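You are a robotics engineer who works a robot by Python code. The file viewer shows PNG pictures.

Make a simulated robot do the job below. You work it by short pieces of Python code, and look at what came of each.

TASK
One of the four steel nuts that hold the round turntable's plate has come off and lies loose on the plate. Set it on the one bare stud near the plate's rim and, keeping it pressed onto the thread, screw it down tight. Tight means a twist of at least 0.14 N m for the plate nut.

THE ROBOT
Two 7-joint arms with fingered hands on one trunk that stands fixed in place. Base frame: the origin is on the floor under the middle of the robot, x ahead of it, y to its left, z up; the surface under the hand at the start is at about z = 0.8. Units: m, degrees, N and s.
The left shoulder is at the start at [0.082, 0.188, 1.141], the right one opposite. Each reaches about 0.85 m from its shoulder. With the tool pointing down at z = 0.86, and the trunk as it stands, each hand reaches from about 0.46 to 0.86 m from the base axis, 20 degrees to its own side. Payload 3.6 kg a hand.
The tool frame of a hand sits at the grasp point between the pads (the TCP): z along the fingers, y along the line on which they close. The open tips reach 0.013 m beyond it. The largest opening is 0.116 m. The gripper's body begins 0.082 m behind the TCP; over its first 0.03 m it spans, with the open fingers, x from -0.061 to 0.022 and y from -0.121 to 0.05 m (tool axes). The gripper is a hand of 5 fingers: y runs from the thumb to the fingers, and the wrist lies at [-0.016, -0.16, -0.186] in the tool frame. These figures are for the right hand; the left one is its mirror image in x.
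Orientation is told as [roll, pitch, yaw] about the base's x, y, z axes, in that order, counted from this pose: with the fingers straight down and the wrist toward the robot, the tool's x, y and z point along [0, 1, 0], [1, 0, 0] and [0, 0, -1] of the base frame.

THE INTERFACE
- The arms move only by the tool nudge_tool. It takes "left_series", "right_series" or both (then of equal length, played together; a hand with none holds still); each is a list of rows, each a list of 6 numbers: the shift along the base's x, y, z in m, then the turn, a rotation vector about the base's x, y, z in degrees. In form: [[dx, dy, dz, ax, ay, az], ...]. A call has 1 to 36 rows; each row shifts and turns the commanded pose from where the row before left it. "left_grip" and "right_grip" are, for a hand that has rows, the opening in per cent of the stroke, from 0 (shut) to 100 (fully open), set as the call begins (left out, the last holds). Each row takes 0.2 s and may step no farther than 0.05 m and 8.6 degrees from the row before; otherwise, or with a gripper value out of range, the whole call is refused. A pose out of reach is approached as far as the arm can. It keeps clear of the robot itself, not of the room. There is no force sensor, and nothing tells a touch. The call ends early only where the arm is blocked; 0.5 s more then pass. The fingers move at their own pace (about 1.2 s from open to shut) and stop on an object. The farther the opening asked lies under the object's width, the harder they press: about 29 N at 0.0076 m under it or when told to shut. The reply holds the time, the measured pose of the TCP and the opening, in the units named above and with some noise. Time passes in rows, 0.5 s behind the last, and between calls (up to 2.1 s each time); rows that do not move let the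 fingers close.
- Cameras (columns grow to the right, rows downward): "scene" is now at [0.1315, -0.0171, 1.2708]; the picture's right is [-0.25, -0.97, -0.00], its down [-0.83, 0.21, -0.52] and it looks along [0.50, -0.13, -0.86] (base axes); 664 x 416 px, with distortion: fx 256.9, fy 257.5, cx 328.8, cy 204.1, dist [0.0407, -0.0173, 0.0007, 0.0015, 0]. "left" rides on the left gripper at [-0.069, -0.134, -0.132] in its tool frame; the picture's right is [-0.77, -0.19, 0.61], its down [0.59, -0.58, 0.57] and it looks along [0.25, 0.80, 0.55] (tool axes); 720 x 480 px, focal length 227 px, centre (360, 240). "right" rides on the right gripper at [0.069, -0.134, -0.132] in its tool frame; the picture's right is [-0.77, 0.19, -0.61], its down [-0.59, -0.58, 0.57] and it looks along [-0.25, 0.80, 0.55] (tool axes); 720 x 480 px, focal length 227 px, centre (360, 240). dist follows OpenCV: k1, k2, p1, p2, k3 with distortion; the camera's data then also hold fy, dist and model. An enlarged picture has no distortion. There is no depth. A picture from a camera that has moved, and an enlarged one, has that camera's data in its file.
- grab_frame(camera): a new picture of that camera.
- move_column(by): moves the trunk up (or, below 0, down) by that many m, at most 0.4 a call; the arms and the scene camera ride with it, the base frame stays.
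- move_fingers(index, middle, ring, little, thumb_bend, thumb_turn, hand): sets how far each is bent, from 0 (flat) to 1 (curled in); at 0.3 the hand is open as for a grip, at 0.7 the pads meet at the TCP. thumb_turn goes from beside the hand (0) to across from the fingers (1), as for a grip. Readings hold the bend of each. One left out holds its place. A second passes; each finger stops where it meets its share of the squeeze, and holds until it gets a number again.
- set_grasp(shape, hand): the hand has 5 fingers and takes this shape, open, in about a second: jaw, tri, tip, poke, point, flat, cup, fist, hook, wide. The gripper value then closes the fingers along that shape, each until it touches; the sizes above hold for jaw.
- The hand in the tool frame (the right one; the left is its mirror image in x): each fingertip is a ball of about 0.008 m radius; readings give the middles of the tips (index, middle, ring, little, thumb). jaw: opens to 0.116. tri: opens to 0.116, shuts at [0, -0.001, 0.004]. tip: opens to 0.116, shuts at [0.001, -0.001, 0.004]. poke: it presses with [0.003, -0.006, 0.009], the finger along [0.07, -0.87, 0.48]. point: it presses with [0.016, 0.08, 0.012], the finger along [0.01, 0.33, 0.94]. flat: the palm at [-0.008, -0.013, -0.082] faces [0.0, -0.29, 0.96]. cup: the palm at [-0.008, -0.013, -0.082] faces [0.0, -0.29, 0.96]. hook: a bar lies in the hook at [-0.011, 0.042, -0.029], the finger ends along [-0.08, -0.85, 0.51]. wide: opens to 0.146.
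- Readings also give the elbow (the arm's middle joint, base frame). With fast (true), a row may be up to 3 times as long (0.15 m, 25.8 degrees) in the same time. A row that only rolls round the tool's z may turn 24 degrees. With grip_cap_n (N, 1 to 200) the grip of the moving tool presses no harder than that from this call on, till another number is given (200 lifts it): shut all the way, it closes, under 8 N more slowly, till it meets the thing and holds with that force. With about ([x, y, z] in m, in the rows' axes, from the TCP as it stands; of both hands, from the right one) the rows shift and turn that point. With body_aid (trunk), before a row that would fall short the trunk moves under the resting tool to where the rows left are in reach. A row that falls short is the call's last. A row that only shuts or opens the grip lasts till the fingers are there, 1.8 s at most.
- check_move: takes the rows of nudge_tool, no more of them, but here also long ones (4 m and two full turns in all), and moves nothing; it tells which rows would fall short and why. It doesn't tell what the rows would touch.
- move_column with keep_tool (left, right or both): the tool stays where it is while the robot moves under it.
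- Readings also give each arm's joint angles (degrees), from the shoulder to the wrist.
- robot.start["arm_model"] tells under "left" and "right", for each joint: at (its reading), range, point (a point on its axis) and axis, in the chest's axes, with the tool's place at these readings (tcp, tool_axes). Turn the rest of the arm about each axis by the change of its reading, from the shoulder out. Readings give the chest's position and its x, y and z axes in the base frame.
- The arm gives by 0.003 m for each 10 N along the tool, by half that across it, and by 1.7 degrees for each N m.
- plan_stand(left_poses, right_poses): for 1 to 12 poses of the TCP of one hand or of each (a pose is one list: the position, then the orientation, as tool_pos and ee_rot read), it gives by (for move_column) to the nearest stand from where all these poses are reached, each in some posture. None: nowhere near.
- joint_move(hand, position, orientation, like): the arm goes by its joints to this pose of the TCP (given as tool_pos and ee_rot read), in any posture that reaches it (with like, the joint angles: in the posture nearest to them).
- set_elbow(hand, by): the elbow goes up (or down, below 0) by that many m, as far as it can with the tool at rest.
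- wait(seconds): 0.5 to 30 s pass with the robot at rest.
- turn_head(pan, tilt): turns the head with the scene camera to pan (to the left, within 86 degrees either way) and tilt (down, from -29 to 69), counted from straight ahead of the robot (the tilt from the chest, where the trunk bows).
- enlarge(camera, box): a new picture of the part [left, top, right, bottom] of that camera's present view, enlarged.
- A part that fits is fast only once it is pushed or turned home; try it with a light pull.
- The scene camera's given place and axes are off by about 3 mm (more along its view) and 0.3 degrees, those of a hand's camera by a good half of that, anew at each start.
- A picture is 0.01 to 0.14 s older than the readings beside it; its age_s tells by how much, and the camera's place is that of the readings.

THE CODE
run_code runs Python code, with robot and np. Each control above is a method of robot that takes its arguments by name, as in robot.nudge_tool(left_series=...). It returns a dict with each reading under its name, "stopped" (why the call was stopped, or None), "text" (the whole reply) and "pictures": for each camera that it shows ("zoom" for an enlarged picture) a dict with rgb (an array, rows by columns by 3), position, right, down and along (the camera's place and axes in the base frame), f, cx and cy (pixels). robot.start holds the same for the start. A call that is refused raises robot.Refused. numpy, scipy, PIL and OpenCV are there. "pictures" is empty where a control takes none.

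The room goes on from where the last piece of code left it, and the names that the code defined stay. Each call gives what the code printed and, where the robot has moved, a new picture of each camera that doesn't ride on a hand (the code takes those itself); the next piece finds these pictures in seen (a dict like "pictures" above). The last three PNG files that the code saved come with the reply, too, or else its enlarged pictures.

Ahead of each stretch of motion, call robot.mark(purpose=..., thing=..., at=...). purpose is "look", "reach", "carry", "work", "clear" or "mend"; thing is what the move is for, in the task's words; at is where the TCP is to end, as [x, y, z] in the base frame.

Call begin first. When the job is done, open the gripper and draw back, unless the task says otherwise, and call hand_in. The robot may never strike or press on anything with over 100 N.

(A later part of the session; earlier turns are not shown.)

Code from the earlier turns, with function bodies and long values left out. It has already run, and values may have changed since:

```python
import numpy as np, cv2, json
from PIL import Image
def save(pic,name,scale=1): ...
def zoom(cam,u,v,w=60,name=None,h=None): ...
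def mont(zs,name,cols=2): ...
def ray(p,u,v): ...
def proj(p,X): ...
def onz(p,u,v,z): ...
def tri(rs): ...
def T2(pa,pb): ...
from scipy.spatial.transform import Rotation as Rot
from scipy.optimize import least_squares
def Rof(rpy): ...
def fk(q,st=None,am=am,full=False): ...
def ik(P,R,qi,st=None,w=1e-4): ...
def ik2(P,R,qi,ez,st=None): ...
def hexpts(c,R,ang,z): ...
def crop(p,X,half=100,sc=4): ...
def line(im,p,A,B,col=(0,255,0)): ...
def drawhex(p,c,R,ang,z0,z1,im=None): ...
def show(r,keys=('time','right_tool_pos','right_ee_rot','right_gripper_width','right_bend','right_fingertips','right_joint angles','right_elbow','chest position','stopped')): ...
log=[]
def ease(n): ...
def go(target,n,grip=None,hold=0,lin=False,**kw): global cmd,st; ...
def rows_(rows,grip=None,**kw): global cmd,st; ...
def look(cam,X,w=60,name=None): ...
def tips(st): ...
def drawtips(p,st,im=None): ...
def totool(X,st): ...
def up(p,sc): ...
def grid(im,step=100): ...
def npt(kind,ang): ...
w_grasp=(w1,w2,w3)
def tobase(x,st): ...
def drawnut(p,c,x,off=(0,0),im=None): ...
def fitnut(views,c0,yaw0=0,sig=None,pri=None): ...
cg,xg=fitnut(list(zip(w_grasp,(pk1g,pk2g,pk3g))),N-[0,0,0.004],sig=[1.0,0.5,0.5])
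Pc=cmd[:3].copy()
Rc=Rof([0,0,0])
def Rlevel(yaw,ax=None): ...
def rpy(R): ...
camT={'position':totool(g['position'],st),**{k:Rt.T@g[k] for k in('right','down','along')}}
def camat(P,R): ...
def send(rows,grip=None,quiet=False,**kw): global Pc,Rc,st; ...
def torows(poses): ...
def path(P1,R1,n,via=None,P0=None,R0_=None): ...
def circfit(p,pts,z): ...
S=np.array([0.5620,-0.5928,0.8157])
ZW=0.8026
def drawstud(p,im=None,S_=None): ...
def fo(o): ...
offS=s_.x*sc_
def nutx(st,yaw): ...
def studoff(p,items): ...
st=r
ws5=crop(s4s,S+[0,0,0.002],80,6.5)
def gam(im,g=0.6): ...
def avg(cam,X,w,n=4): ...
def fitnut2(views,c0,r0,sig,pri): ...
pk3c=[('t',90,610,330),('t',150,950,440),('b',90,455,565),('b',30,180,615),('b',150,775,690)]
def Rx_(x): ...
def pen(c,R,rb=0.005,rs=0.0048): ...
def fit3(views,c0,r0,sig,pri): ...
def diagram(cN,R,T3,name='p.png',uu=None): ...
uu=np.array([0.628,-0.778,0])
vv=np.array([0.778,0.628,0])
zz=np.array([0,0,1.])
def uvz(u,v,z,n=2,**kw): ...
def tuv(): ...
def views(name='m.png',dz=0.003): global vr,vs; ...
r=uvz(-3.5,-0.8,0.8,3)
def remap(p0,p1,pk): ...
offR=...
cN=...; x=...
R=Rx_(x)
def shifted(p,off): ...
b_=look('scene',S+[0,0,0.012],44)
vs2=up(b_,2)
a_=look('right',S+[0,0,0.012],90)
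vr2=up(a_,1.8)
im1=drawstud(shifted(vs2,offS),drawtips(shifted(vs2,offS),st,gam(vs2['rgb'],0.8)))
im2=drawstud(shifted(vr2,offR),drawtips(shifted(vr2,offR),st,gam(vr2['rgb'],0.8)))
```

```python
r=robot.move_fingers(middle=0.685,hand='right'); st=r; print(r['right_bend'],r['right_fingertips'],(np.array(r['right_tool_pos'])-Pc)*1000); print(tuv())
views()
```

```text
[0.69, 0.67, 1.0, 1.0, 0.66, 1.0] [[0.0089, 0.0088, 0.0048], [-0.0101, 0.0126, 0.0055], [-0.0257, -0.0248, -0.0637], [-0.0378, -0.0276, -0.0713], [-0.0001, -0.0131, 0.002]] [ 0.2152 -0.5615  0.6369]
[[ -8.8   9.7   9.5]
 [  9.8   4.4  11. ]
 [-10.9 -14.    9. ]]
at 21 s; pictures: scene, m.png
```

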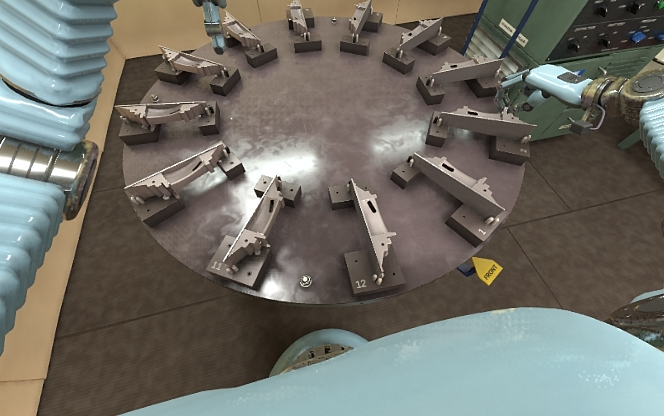

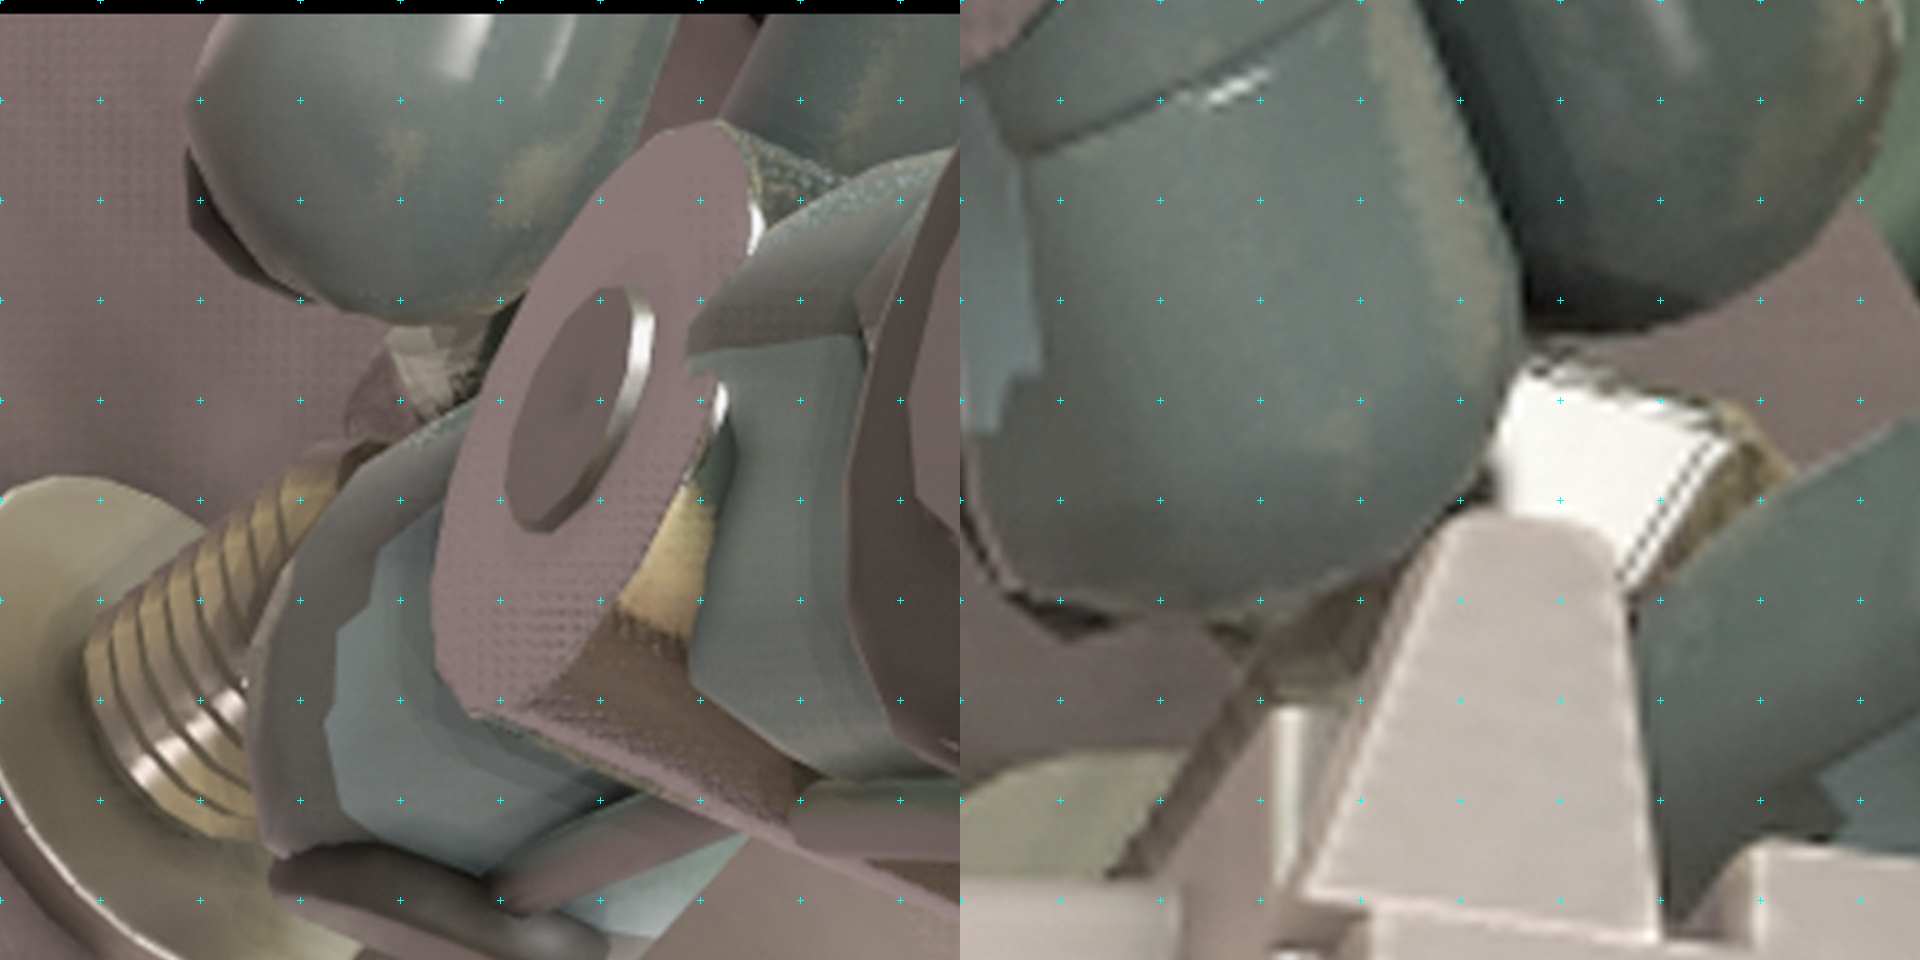

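```python
r=uvz(-4.5,-1.8,0.0,4); print(tuv(),r['right_bend']); views()
```

```text
t 22.1 cmd [ 0.552  -0.5873  0.8284] [ -4.8 -10.5  12.4] err mm [0.5 0.5 0.1] rot [-4.5, -10.5, 12.2] w 0.0075 stop None
[[-14.6   7.9   9.7]
 [  3.    2.4  10.4]
 [-15.7 -14.    8.6]] [0.69, 0.68, 1.0, 1.0, 0.66, 1.0]
at 22 s; pictures: scene, m.png
```

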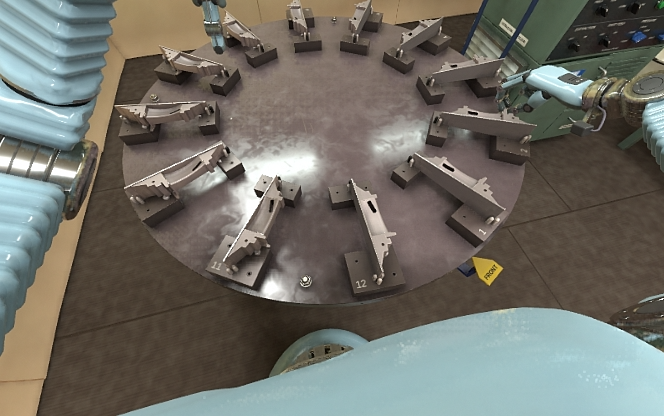

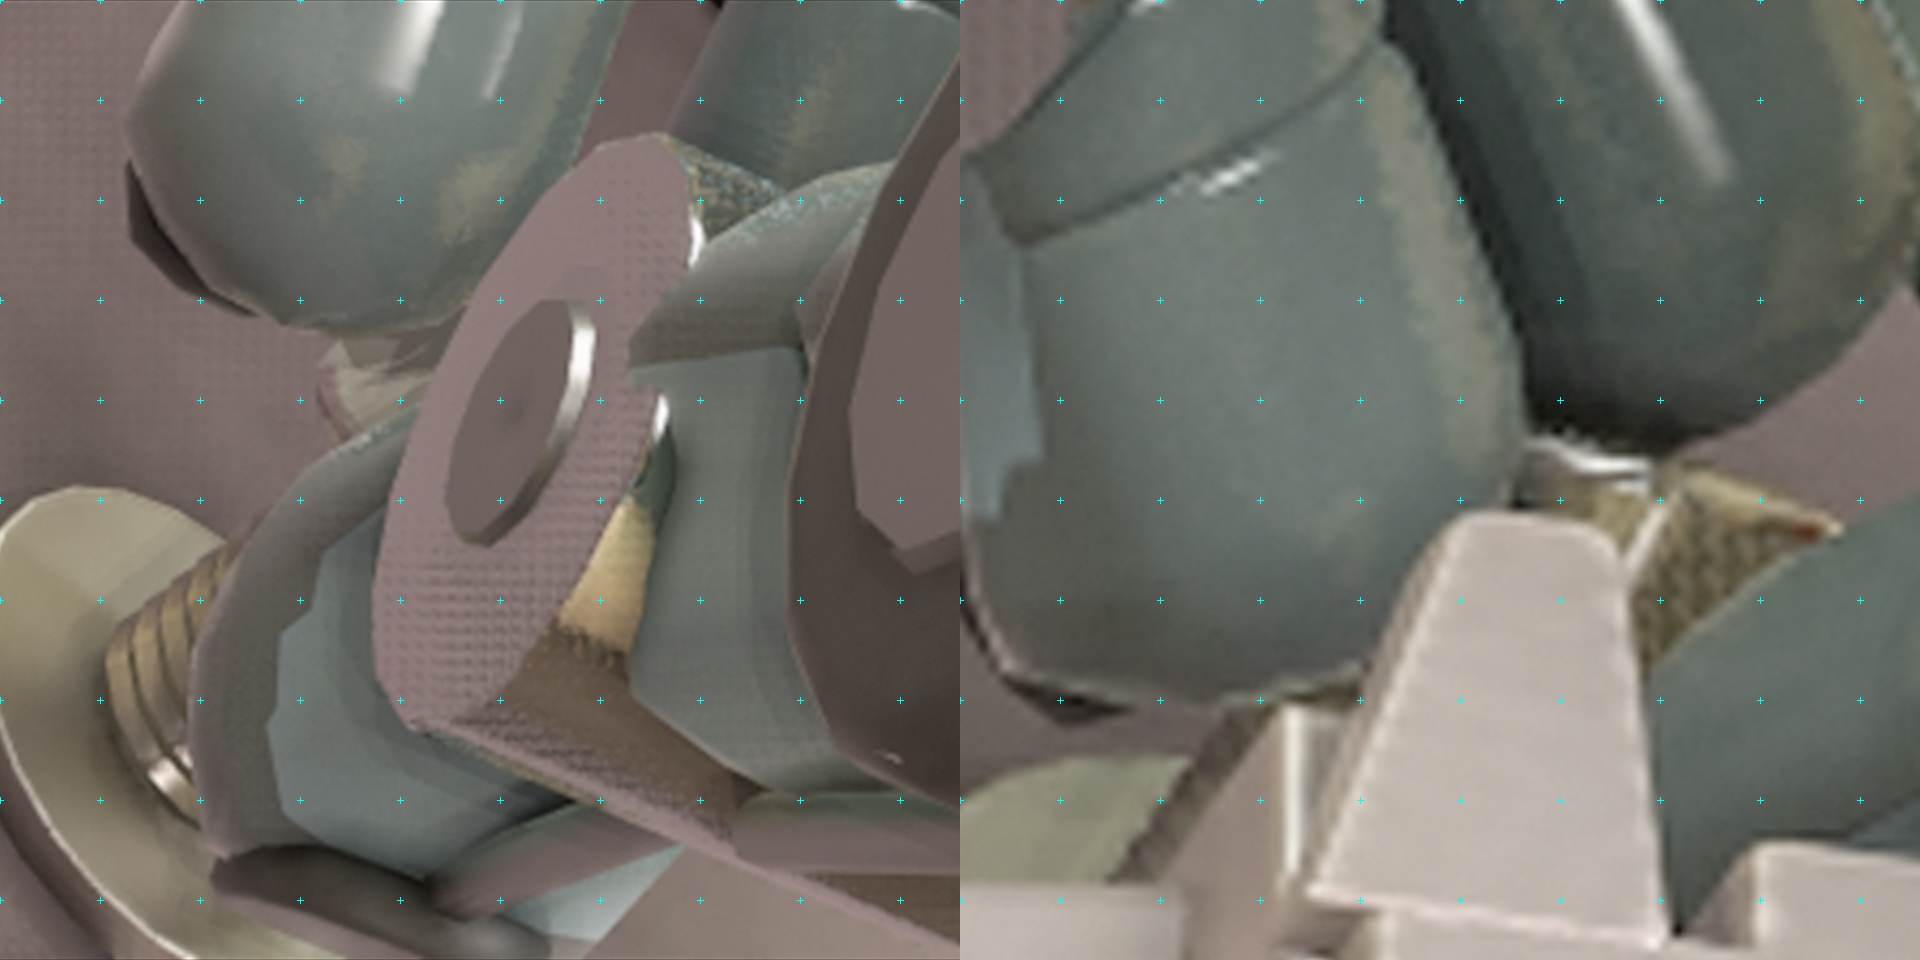

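```python
r=uvz(-4.5,-1.2,0.3,4); print(tuv(),r['right_bend']); views()
```

```text
t 23.2 cmd [ 0.5482 -0.5845  0.8287] [ -4.8 -10.5  12.4] err mm [-0.1 -0.6 -1. ] rot [-4.5, -10.5, 12.2] w 0.0072 stop None
[[-18.7   5.6   8.9]
 [ -0.3  -1.1   9.8]
 [-19.8 -16.4   7.8]] [0.7, 0.68, 1.0, 1.0, 0.66, 1.0]
at 23 s; pictures: scene, m.png
```

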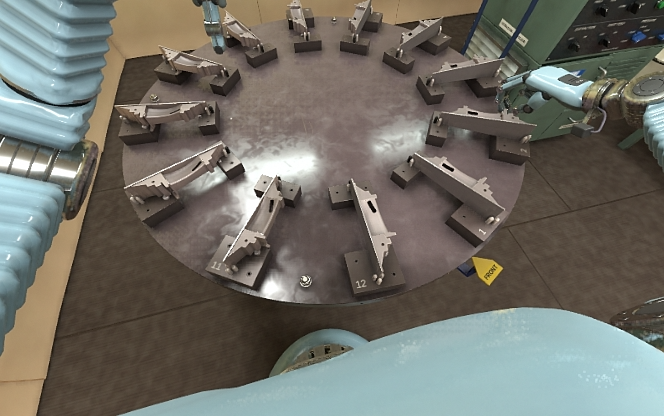

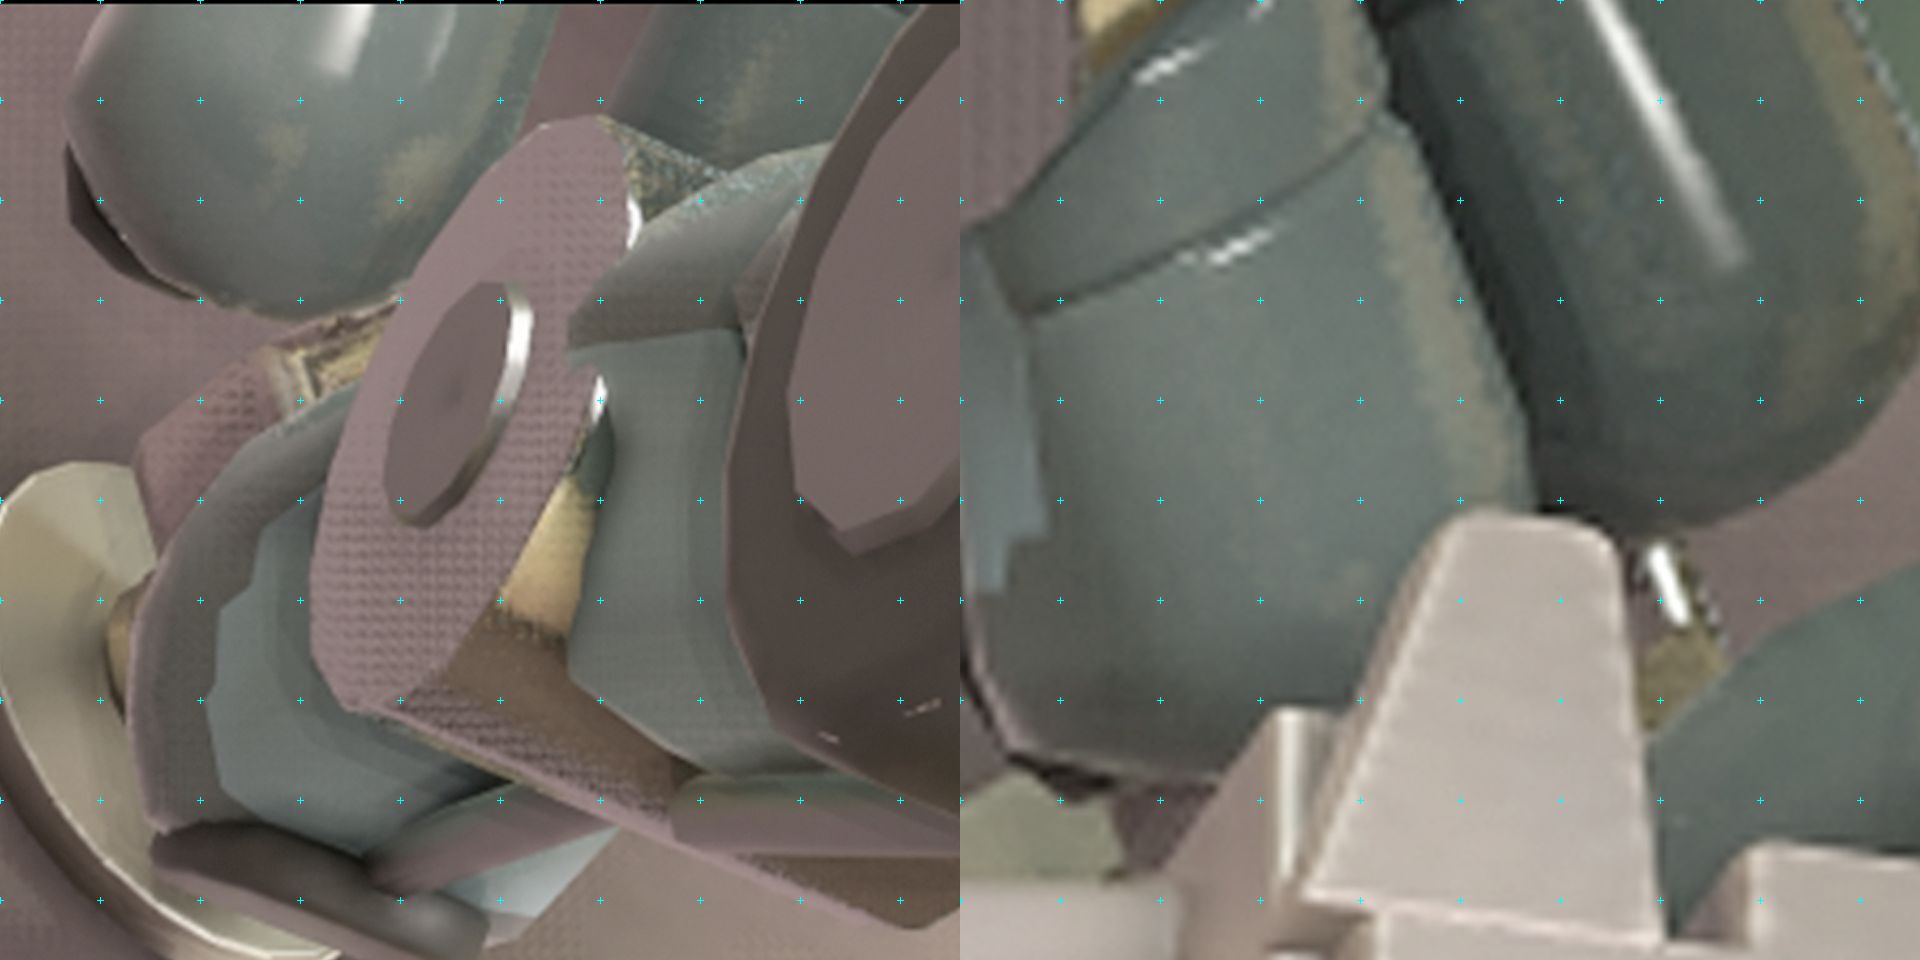

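```python
robot.mark(purpose='reach',thing='plate nut on the stud',at=[float(S[0]),float(S[1]),0.82])
P1=np.array([S[0]+0.001,S[1],0.830])
r=send([[0,0,0.0005,0,0,0]]+torows(path(P1,Rof([0,0,12]),5,P0=Pc+[0,0,0.0005]))[:0],grip=30,grip_cap_n=200) if False else None
poses=[(Pc+[0,0,0.001],Rc)]+path(P1,Rof([0,0,12]),5,P0=Pc+[0,0,0.001])
r=send(torows(poses),grip=30); show(r); views(dz=-0.002)
```

```text
t 24.9 cmd [ 0.563  -0.5928  0.83  ] [-0.  0. 12.] err mm [-0.2 -0.1  1.3] rot [0.2, 0.0, 12.1] w 0.0367 stop None
time 24.9
right_tool_pos [0.5628, -0.5929, 0.8313]
right_ee_rot [0.2, 0.0, 12.1]
right_gripper_width 0.0367
right_bend [0.58, 0.58, 0.95, 0.96, 0.57, 1.0]
right_fingertips [[0.0096, 0.0254, 0.005], [-0.0096, 0.0246, 0.0052], [-0.0265, -0.0265, -0.0513], [-0.0362, -0.0292, -0.0604], [-0.0004, -0.0264, 0.0038]]
right_joint angles [28.3, 69.2, -3.5, 46.2, 103.0, -55.9, -55.4]
right_elbow [0.1747, -0.4709, 1.0412]
chest position [0.0425, -0.0009, 1.1318]
stopped None
at 25 s; pictures: scene, m.png
```

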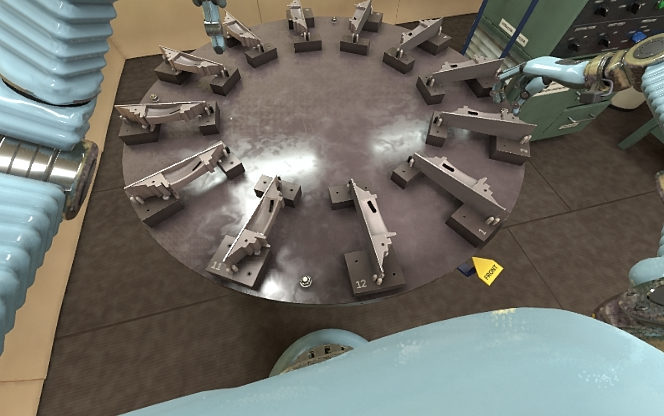

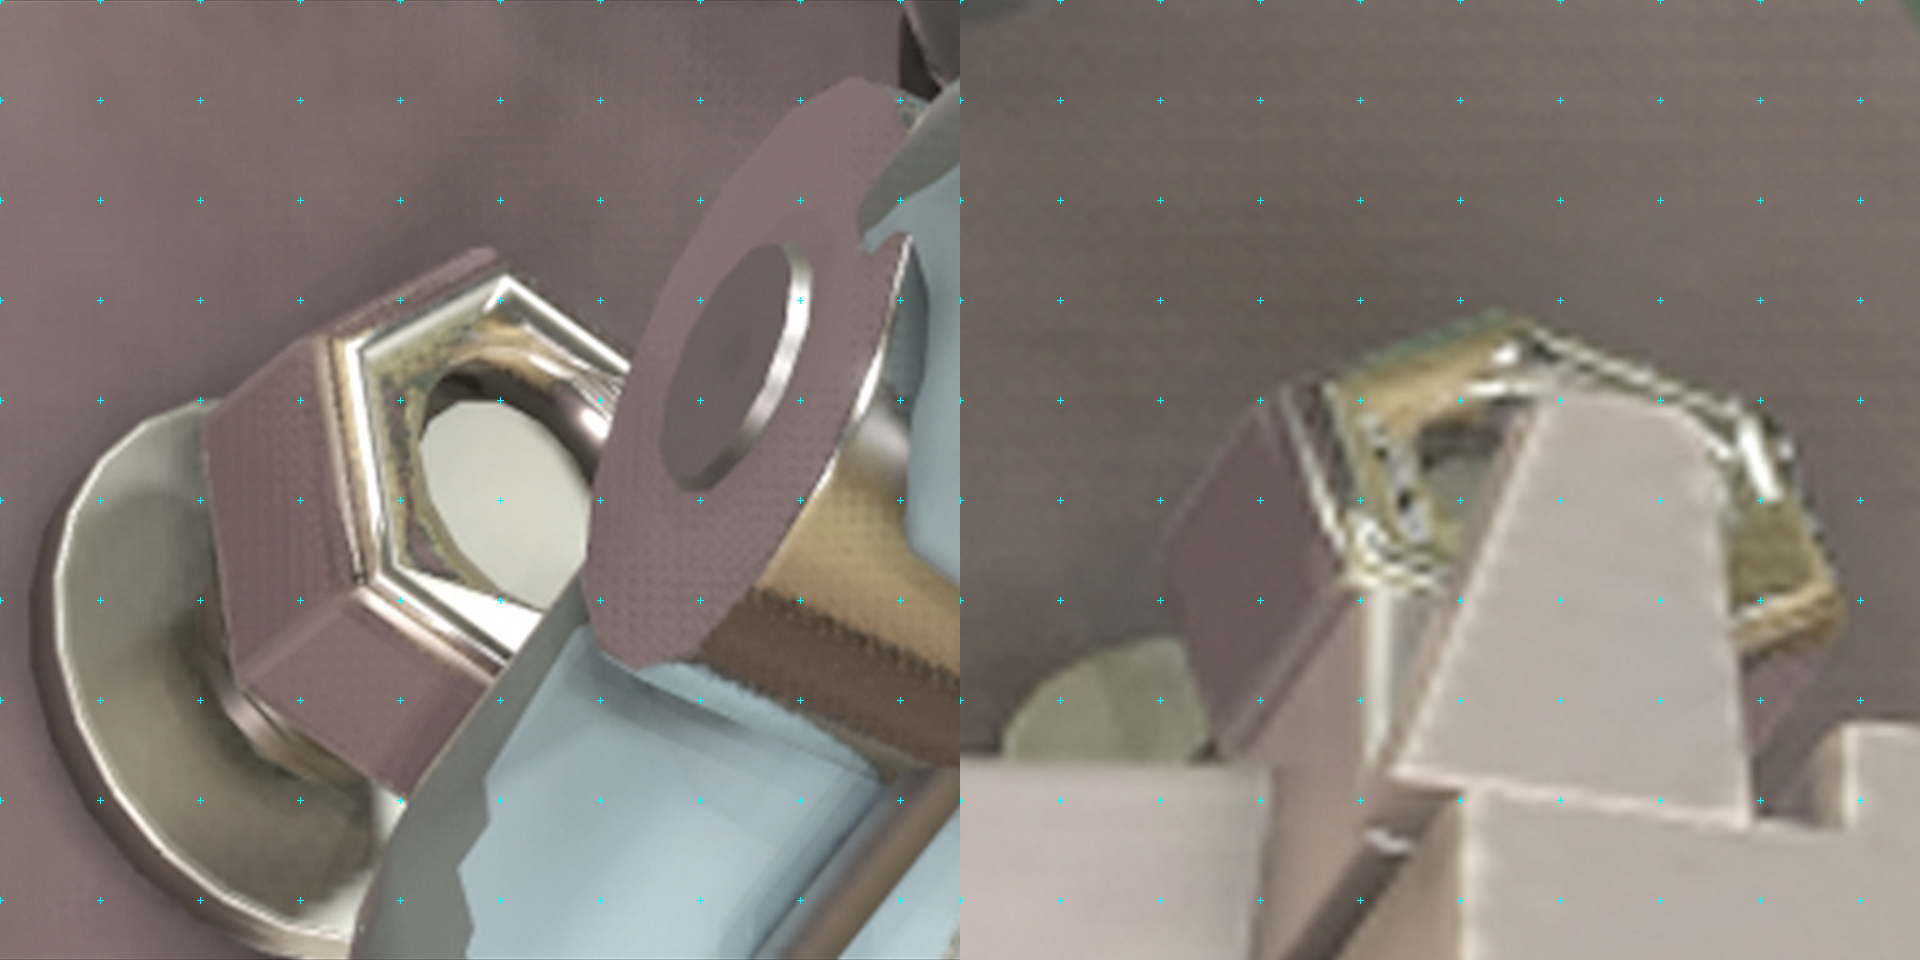

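```python
wash_now=[(215,398),(160,415),(105,455),(70,510),(57,580),(65,670),(105,770),(160,850),(225,905),(300,935)]
offR=studoff(vr,[([(470,401),(440,412),(420,445),(425,495),(455,555),(500,595),(505,403),(545,430),(580,475)],S[2],0.004),(wash_now,ZW,0.0102)])
pkr=[('t',90,325,340),('t',150,350,595),('b',90,205,425),('b',150,235,690),('b',210,405,800),('r',30,507,280),('r',90,352,347),('r',150,385,572)]
pks=[('t',90,310,390),('t',150,385,590),('b',90,200,545),('b',150,265,760),('r',30,550,330),('t',270,885,610),('r',330,790,425)]
cN,x=fitnut([(vr,pkr),(vs,pks)],S-[0,0,0.003],yaw0=12,sig=[0.15,0.15],pri=[offR,offS]); print((cN-S)*1000)
cN,x=fitnut([(vr,pkr)],S-[0,0,0.003],yaw0=12,sig=[0.15],pri=[offR]); print((cN-S)*1000)
def fitonstud(p,pk,off,yaw0,z0=-3):
    s=((S-p['position'])@p['along'])/p['f']*1000
    def f(x):
        R=Rot.from_euler('z',x[1],degrees=True).as_matrix()
        return np.concatenate([(proj(p,S+[0,0,x[0]/1000]+R@(npt(k,a_)*[x[2],x[2],1]))[0]-[u,v])*s+off for k,a_,u,v in pk])
    s_=least_squares(f,[z0,yaw0,1]); print('centre z rel. stud top, yaw, scale',s_.x,np.round(s_.fun,2)); return s_.x
fitonstud(vr,pkr,offR,12); fitonstud(vs,pks,offS,12)
print(vr['position'],tobase(camT['position'],st),Pc+Rc@camT['position'])
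```

```text
[-1.0801  1.0196] [-0.1  -0.13 -0.26 -0.57 -0.57 -0.29  0.06 -0.04 -0.03  0.32  0.15  0.1
  0.12  0.02  0.03  0.08  0.33  0.47  0.38]
c [ 0.5631 -0.5945  0.8125] tilt x,y / yaw [-21.3001 -46.2208 -21.4565] off [-1.2171  1.1647  1.6944  2.5243 -0.0327  0.1069] rms 7.953540850842353
[  1.8  -0.3 -15.1  -2.4  20.6  -8.2   3.7 -12.4  -0.7  -0.1   8.4   7.5
   0.1   1.7 -16.2  -0.   -0.9   1.    0.1  17.7   0.3  23.7   0.3   0.2
   1.6   4.2  -1.3   0.7  -0.6  -3.6   0.1  -8.4  -0.2  -2.2  -0.7   1.3]
[ 1.0605 -1.7195 -3.2467]
c [ 0.568  -0.594   0.8068] tilt x,y / yaw [ 4.4642 -2.8987 10.4893] off [-1.0796  1.0195 -0.0194  0.0513] rms 0.9248079721706315
[ 0.   0.6  0.1 -0.4 -0.1 -0.4 -1.  -3.   1.5  1.  -0.7 -0.3  0.9  1.
 -0.3  0.   0.  -0.  -0.4  0.6]
[ 6.0324 -1.2098 -8.852 ]
centre z rel. stud top, yaw, scale [-2.724   7.8386  0.9464] [-0.23  0.15 -0.09 -0.53  0.04  0.44 -0.12 -0.68  0.88  0.66 -0.33  0.19
  0.03  0.21 -0.2  -0.41]
centre z rel. stud top, yaw, scale [ -2.3521 -49.7543   0.9985] [-0.03  0.01 -0.32 -0.53 -0.28  0.65 -0.28 -0.41 -0.34 -0.4  -0.52 -0.17
 -0.1  -0.43]
[ 0.4173 -0.5551  0.9637] [ 0.4179 -0.5537  0.963 ] [ 0.418  -0.5529  0.9615]
at 25 s; pictures: none, as the robot has not moved
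```

```python
A=np.array([0.5610,-0.5924])
def pose(yaw,z,A_=None):
    A_=A if A_ is None else A_
    R=Rof([0,0,yaw]); return np.array([A_[0],A_[1],z])-R@np.array([0,0.001,0]),R
q=np.array(st['right_joint angles'])
for yaw in (18,15,12,9,-20,-50,-80,-100,-103,-106,-109,-112):
    P,R=pose(yaw,0.815); q,e=ik2(P,R,q,1.035,st); print(yaw,np.round(q),round(e,4))
poses=[pose(9,0.816)]+[pose(y,0.815) for y in np.linspace(9,-106,10)[1:]]+[pose(y,0.815) for y in np.linspace(-106,14,10)[1:]]
print(robot.check_move(right_series=[[float(k) for k in r_] for r_ in torows(poses)])['text'])
print(st['text'])
```

```text
18 [ 35.  66.  -3.  34. 103. -63. -69.] 0.0
15 [ 31.  68.  -6.  41. 107. -58. -63.] 0.0
12 [ 27.  69.  -7.  46. 107. -53. -57.] 0.0
9 [ 25.  70.  -7.  50. 105. -50. -52.] 0.0
-20 [ 13.  73.  -6.  76.  59. -39.  20.] 0.0
-50 [ 23.  72. -18.  83.  29. -61.  69.] 0.0
-80 [ 42.  65. -33.  71.  24. -85.  92.] 0.0
-100 [ 54.  56. -37.  52.  21. -94. 100.] 0.0
-103 [ 56.  54. -36.  48.  20. -95. 100.] 0.0
-106 [ 58.  52. -34.  43.  17. -95. 100.] 0.0
-109 [ 60.  48. -29.  36.  11. -95. 100.] 0.0
-112 [ 62.  43. -14.  28.  -5. -94.  97.] 0.0
every row is in reach
right fingertips at the last pose, as now bent (base frame): [[0.582, -0.578, 0.81], [0.587, -0.597, 0.81], [0.541, -0.624, 0.866], [0.541, -0.635, 0.875], [0.535, -0.599, 0.811]]
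time: 24.9
left_tool_pos: [0.5977, 0.0356, 1.0725]
left_ee_rot: [0.2, 0.1, 0.1]
left_gripper_width: 0.1158
left_shape: jaw
left_bend: [0.3, 0.3, 0.3, 0.3, 0.3, 0.98]
left_fingertips: [[-0.0084, 0.0662, 0.0048], [0.0095, 0.0664, 0.0055], [0.0276, 0.0662, 0.0002], [0.045, 0.0655, -0.0194], [0.0003, -0.0661, 0.0043]]
left_joint angles: [73.1, 25.7, -22.1, 108.5, 25.1, -114.9, 46.1]
left_elbow: [0.3749, 0.2424, 1.047]
right_tool_pos: [0.5628, -0.5929, 0.8313]
right_ee_rot: [0.2, 0.0, 12.1]
right_gripper_width: 0.0367
right_shape: tri
right_bend: [0.58, 0.58, 0.95, 0.96, 0.57, 1.0]
right_fingertips: [[0.0096, 0.0254, 0.005], [-0.0096, 0.0246, 0.0052], [-0.0265, -0.0265, -0.0513], [-0.0362, -0.0292, -0.0604], [-0.0004, -0.0264, 0.0038]]
right_joint angles: [28.3, 69.2, -3.5, 46.2, 103.0, -55.9, -55.4]
right_elbow: [0.1747, -0.4709, 1.0412]
right joints allow a turn about the tool's z of: [10.0, 0.0]
trunk travel left (down, up): [-0.325, 0.438]
chest position: [0.0425, -0.0009, 1.1318]
chest axes: [[0.9905, 0.0002, -0.1378], [-0.0001, 1.0, 0.0006], [0.1378, -0.0006, 0.9905]]
head pan, tilt: [-14.3, 59.0]
at 25 s; pictures: scene
```

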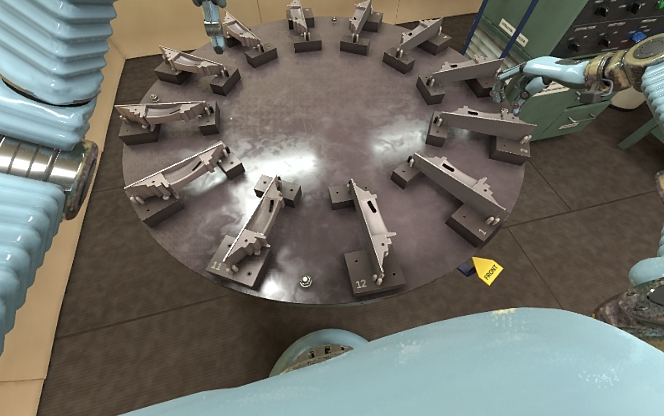

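```python
P1,R1=pose(9,0.8170)
r=send(torows(path(P1,R1,4)),grip=24)
r=send([[0]*6],grip=0,grip_cap_n=12); print(r['right_bend'],r['right_fingertips']); views(dz=-0.002)
```

```text
t 26.1 cmd [ 0.56   -0.5926  0.817 ] [0. 0. 9.] err mm [-0.3 -1.  -0.6] rot [0.3, 0.1, 9.3] w 0.028 stop None
t 27.2 cmd [ 0.56   -0.5926  0.817 ] [0. 0. 9.] err mm [ 0.2 -1.  -0.2] rot [0.3, 0.0, 9.3] w 0.014 stop None
[0.65, 0.7, 0.95, 0.96, 0.63, 1.0] [[0.0103, 0.0148, 0.0051], [-0.0104, 0.0076, 0.0048], [-0.0254, -0.0257, -0.0515], [-0.0363, -0.0288, -0.0596], [-0.0002, -0.0201, 0.0063]]
at 27 s; pictures: scene, m.png
```

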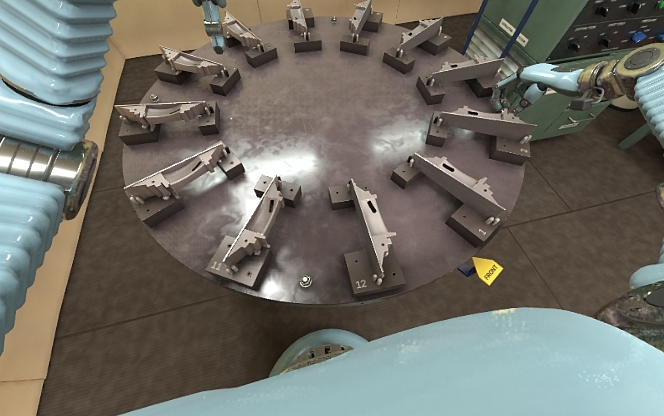

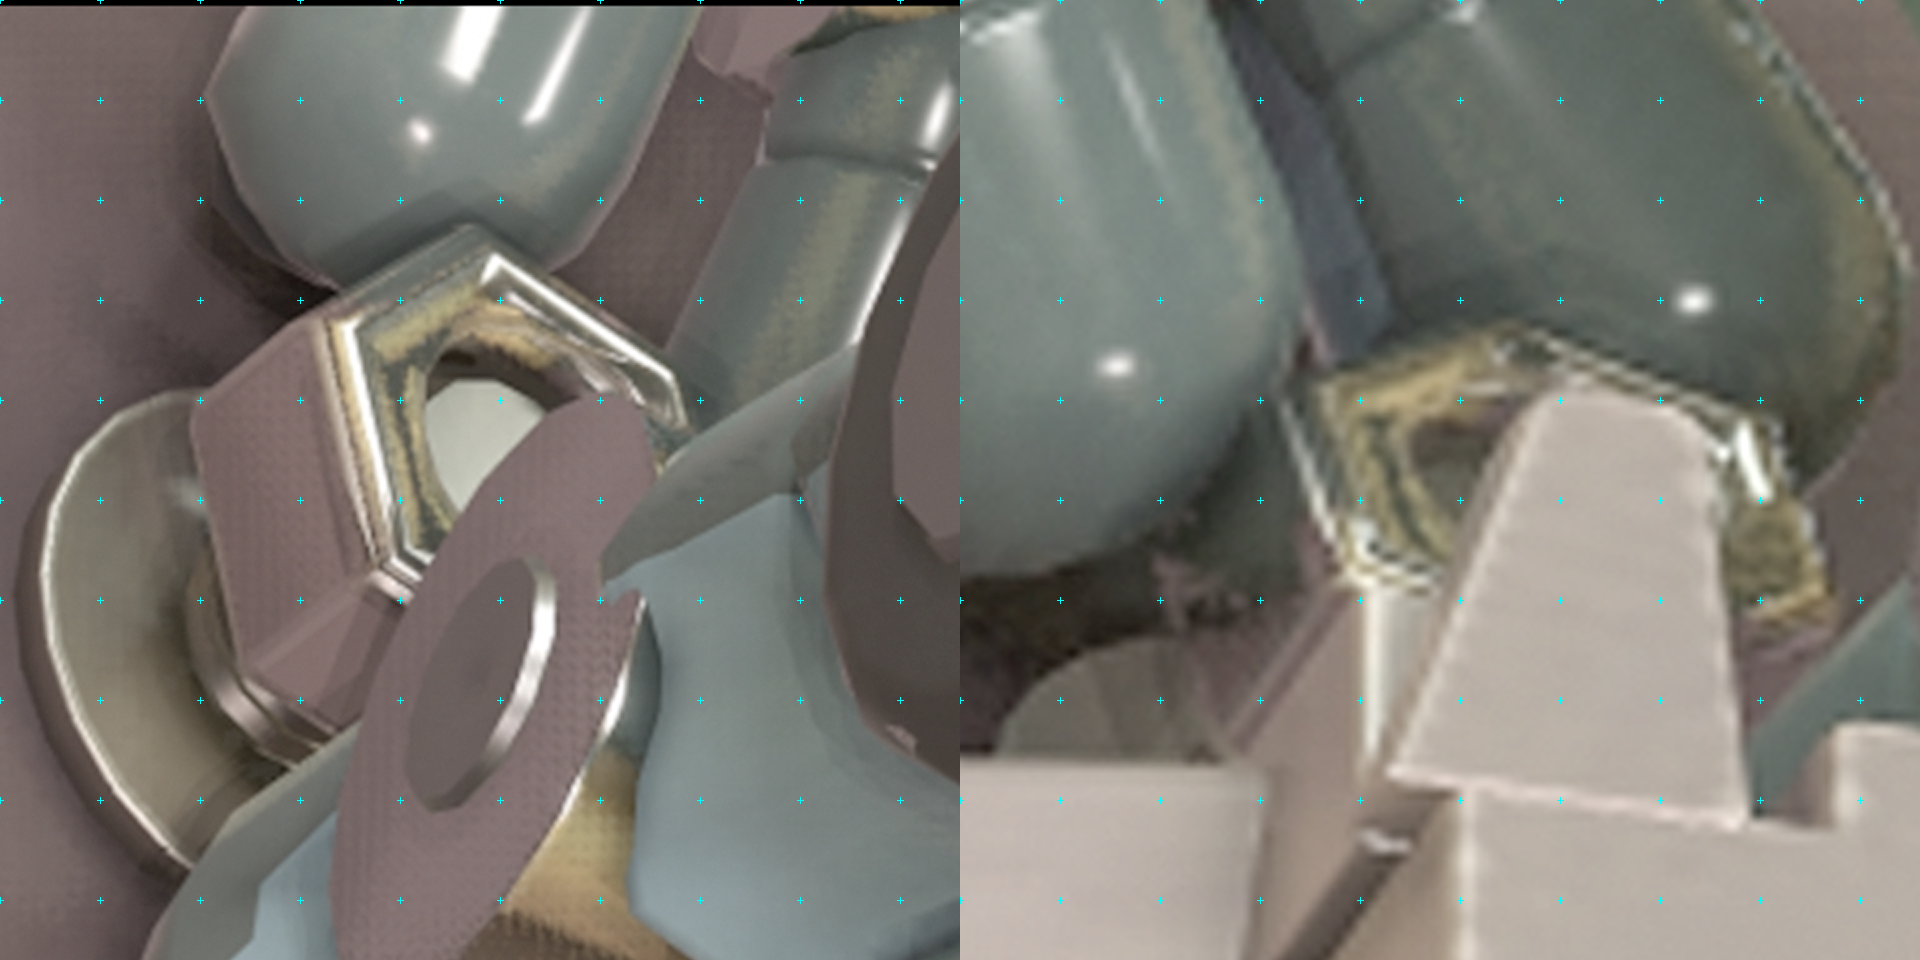

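```python
offR=studoff(vr,[([(480,380),(445,392),(427,420),(432,465),(515,390),(545,412)],S[2],0.004),([(190,390),(150,398),(100,430),(62,485),(45,560),(55,660),(95,750),(150,830),(190,865)],ZW,0.0102)])
def cam_in_tool(p):
    # the picture's camera, put into the tool frame
    q=dict(p); q.update({k:camT[k] for k in ('position','right','down','along')}); return q
pT=cam_in_tool(vr); uv=proj(shifted(vr,offR),S)[0]; print(uv)
for zt in (-0.001,0.001,0.003): print(zt,onz(pT,*uv,zt))
# same for the first grasp: nut centre as the hand camera saw it
pg=w_grasp[0]; uvg=proj(pg,cg)[0]+xg[6:8]/(((cg-pg['position'])@pg['along'])/pg['f']*1000)
for zt in (0.004,0.0057,0.0075): print('first grasp',zt,onz(cam_in_tool(pg),*uvg,zt))
for l in log[-8:]:
    if len(l)==3: print(l[0],np.array(l[2]['right_tool_pos'])-l[0])
vr2=up(look('right',S,90),1.8); vs2=up(look('scene',S+[0,0,0.008],44),2)
Image.fromarray(drawstud(shifted(vr2,offR),drawtips(vr2,st,gam(vr2['rgb'],0.8)))).save('w1.png');Image.fromarray(drawtips(shifted(vs2,offS),st,gam(vs2['rgb'],0.8))).save('w2.png')
```

```text
[-1.0433  0.4122] [-0.02 -0.23 -0.4  -0.81  0.03 -0.01  0.26  0.24  0.12  0.05  0.01  0.07
  0.01  0.2   0.15]
[506.7421 484.1792]
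-0.001 [ 0.004  -0.0032 -0.001 ]
0.001 [ 0.003  -0.0012  0.001 ]
0.003 [0.002  0.0008 0.003 ]
first grasp 0.004 [ 0.0009 -0.0025  0.004 ]
first grasp 0.0057 [ 0.0001 -0.0008  0.0057]
first grasp 0.0075 [-0.0009  0.0009  0.0075]
[ 0.5596 -0.5914  0.8286] [-0.     -0.0005  0.0011]
[ 0.559  -0.5919  0.8276] [0.0008 0.0002 0.0018]
[ 0.5562 -0.5896  0.8284] [ 0.     -0.0003  0.0003]
[ 0.552  -0.5873  0.8284] [0.0005 0.0005 0.0001]
[ 0.5482 -0.5845  0.8287] [-0.0001 -0.0006 -0.001 ]
[ 0.563  -0.5928  0.83  ] [-0.0002 -0.0001  0.0013]
[ 0.56   -0.5926  0.817 ] [-0.0003 -0.001  -0.0006]
[ 0.56   -0.5926  0.817 ] [ 0.0002 -0.001  -0.0002]
at 27 s; pictures: w1.png, w2.png
```

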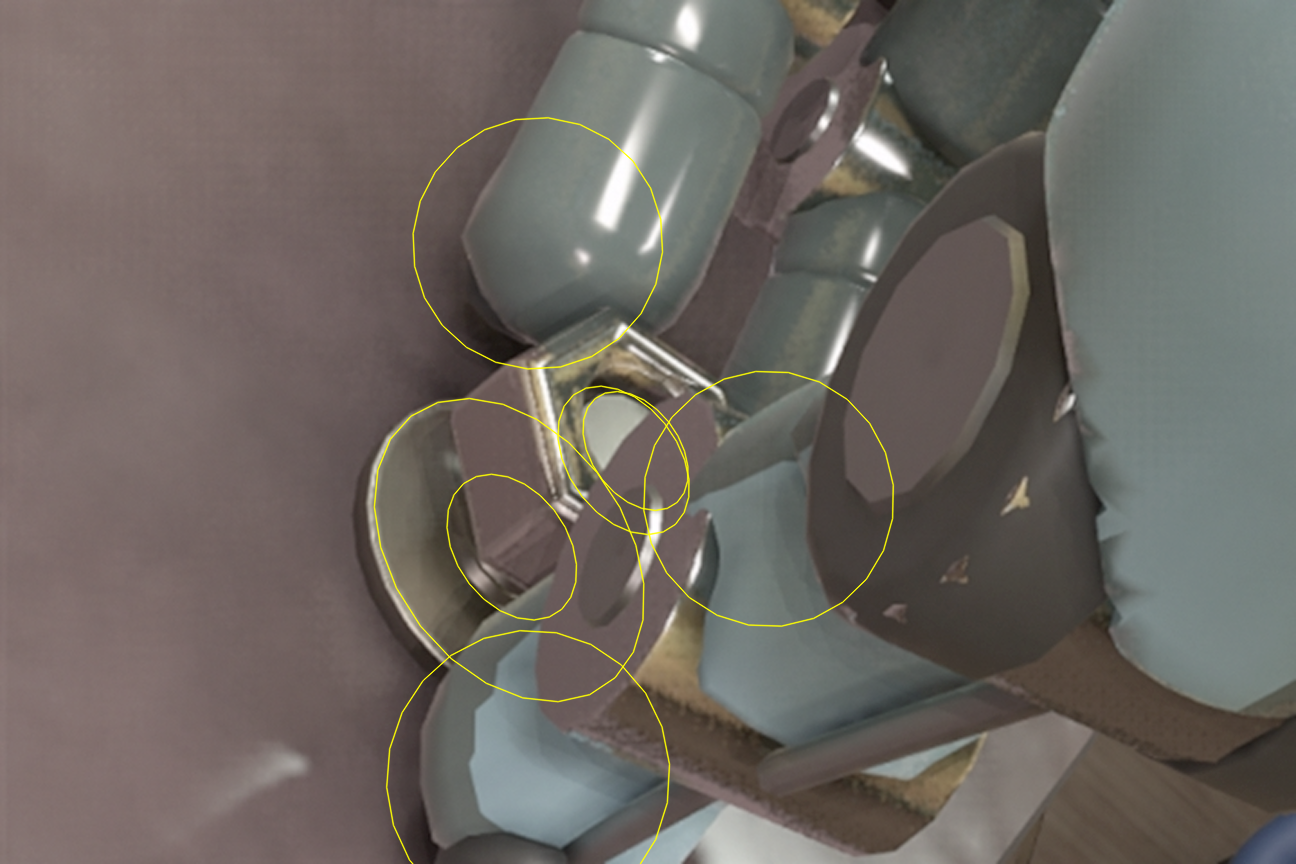

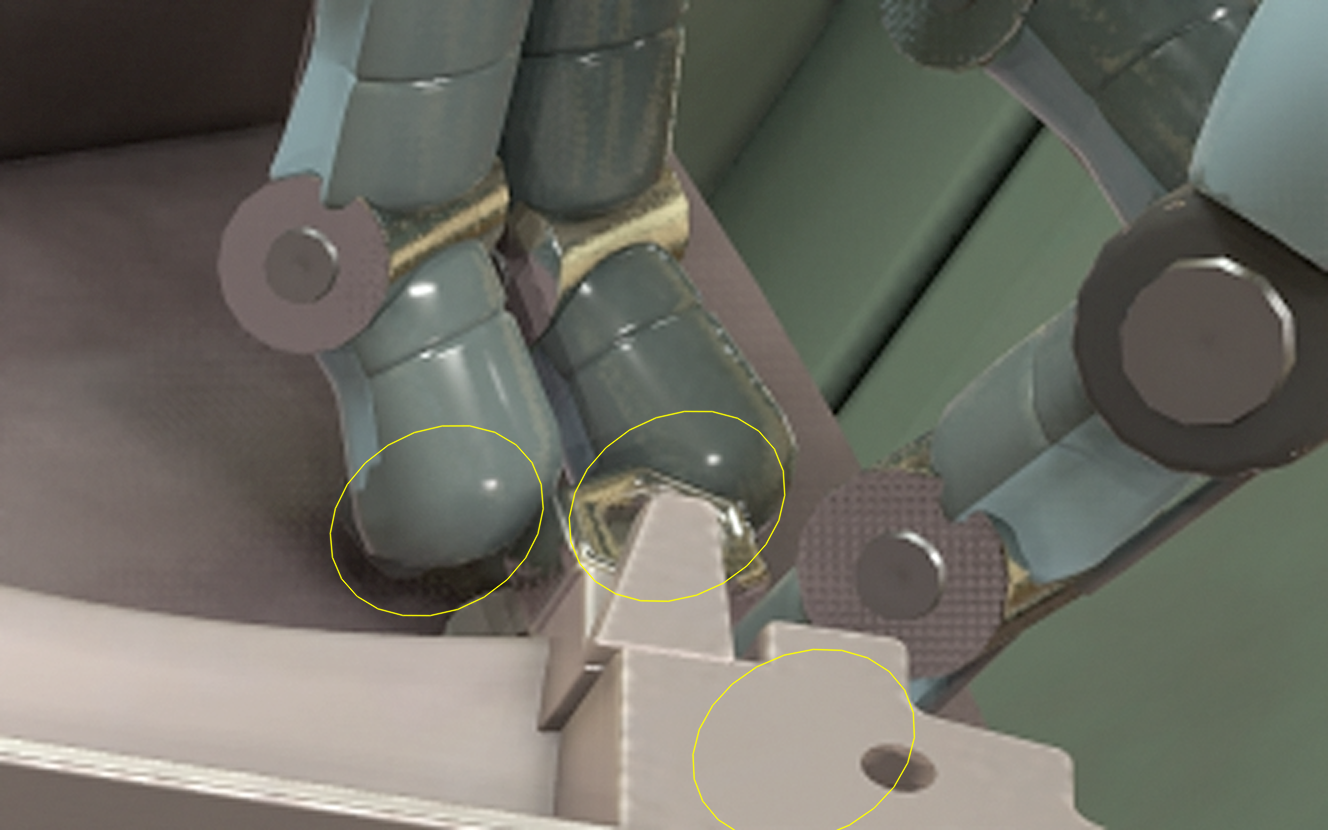

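```python
ct=np.array([0.0025,-0.002,0]); A=(Pc+Rc@ct)[:2]; print(A)
def pose(yaw,z,ct_=None):
    R=Rof([0,0,yaw]); return np.array([A[0],A[1],z])-R@(ct if ct_ is None else ct_),R
def yawc(): return rpy(Rc)[2]
robot.mark(purpose='work',thing='plate nut',at=[float(A[0]),float(A[1]),0.815])
poses=[pose(9,0.8155)]+[pose(y,0.8155+(y-9)/360*0.0015) for y in 9-57*np.cumsum(ease(6))]
r=send(torows(poses)); print(r['right_bend'],r['right_fingertips'],r['right_joint angles']); views(dz=-0.002)
```

```text
[ 0.5576 -0.5904]
t 29.2 cmd [ 0.5571 -0.5936  0.8153] [  0.   0. -48.] err mm [-1.5 -0.7 -0.1] rot [0.3, 0.0, -48.2] w 0.0058 stop None
[0.67, 0.72, 1.0, 1.0, 0.65, 1.0] [[0.0098, 0.012, 0.0058], [-0.0099, 0.001, 0.0032], [-0.0257, -0.0241, -0.0653], [-0.0382, -0.0269, -0.0718], [-0.0012, -0.0146, 0.0034]] [19.0, 65.8, -6.5, 83.1, 26.1, -62.4, 59.9]
at 29 s; pictures: scene, m.png
```

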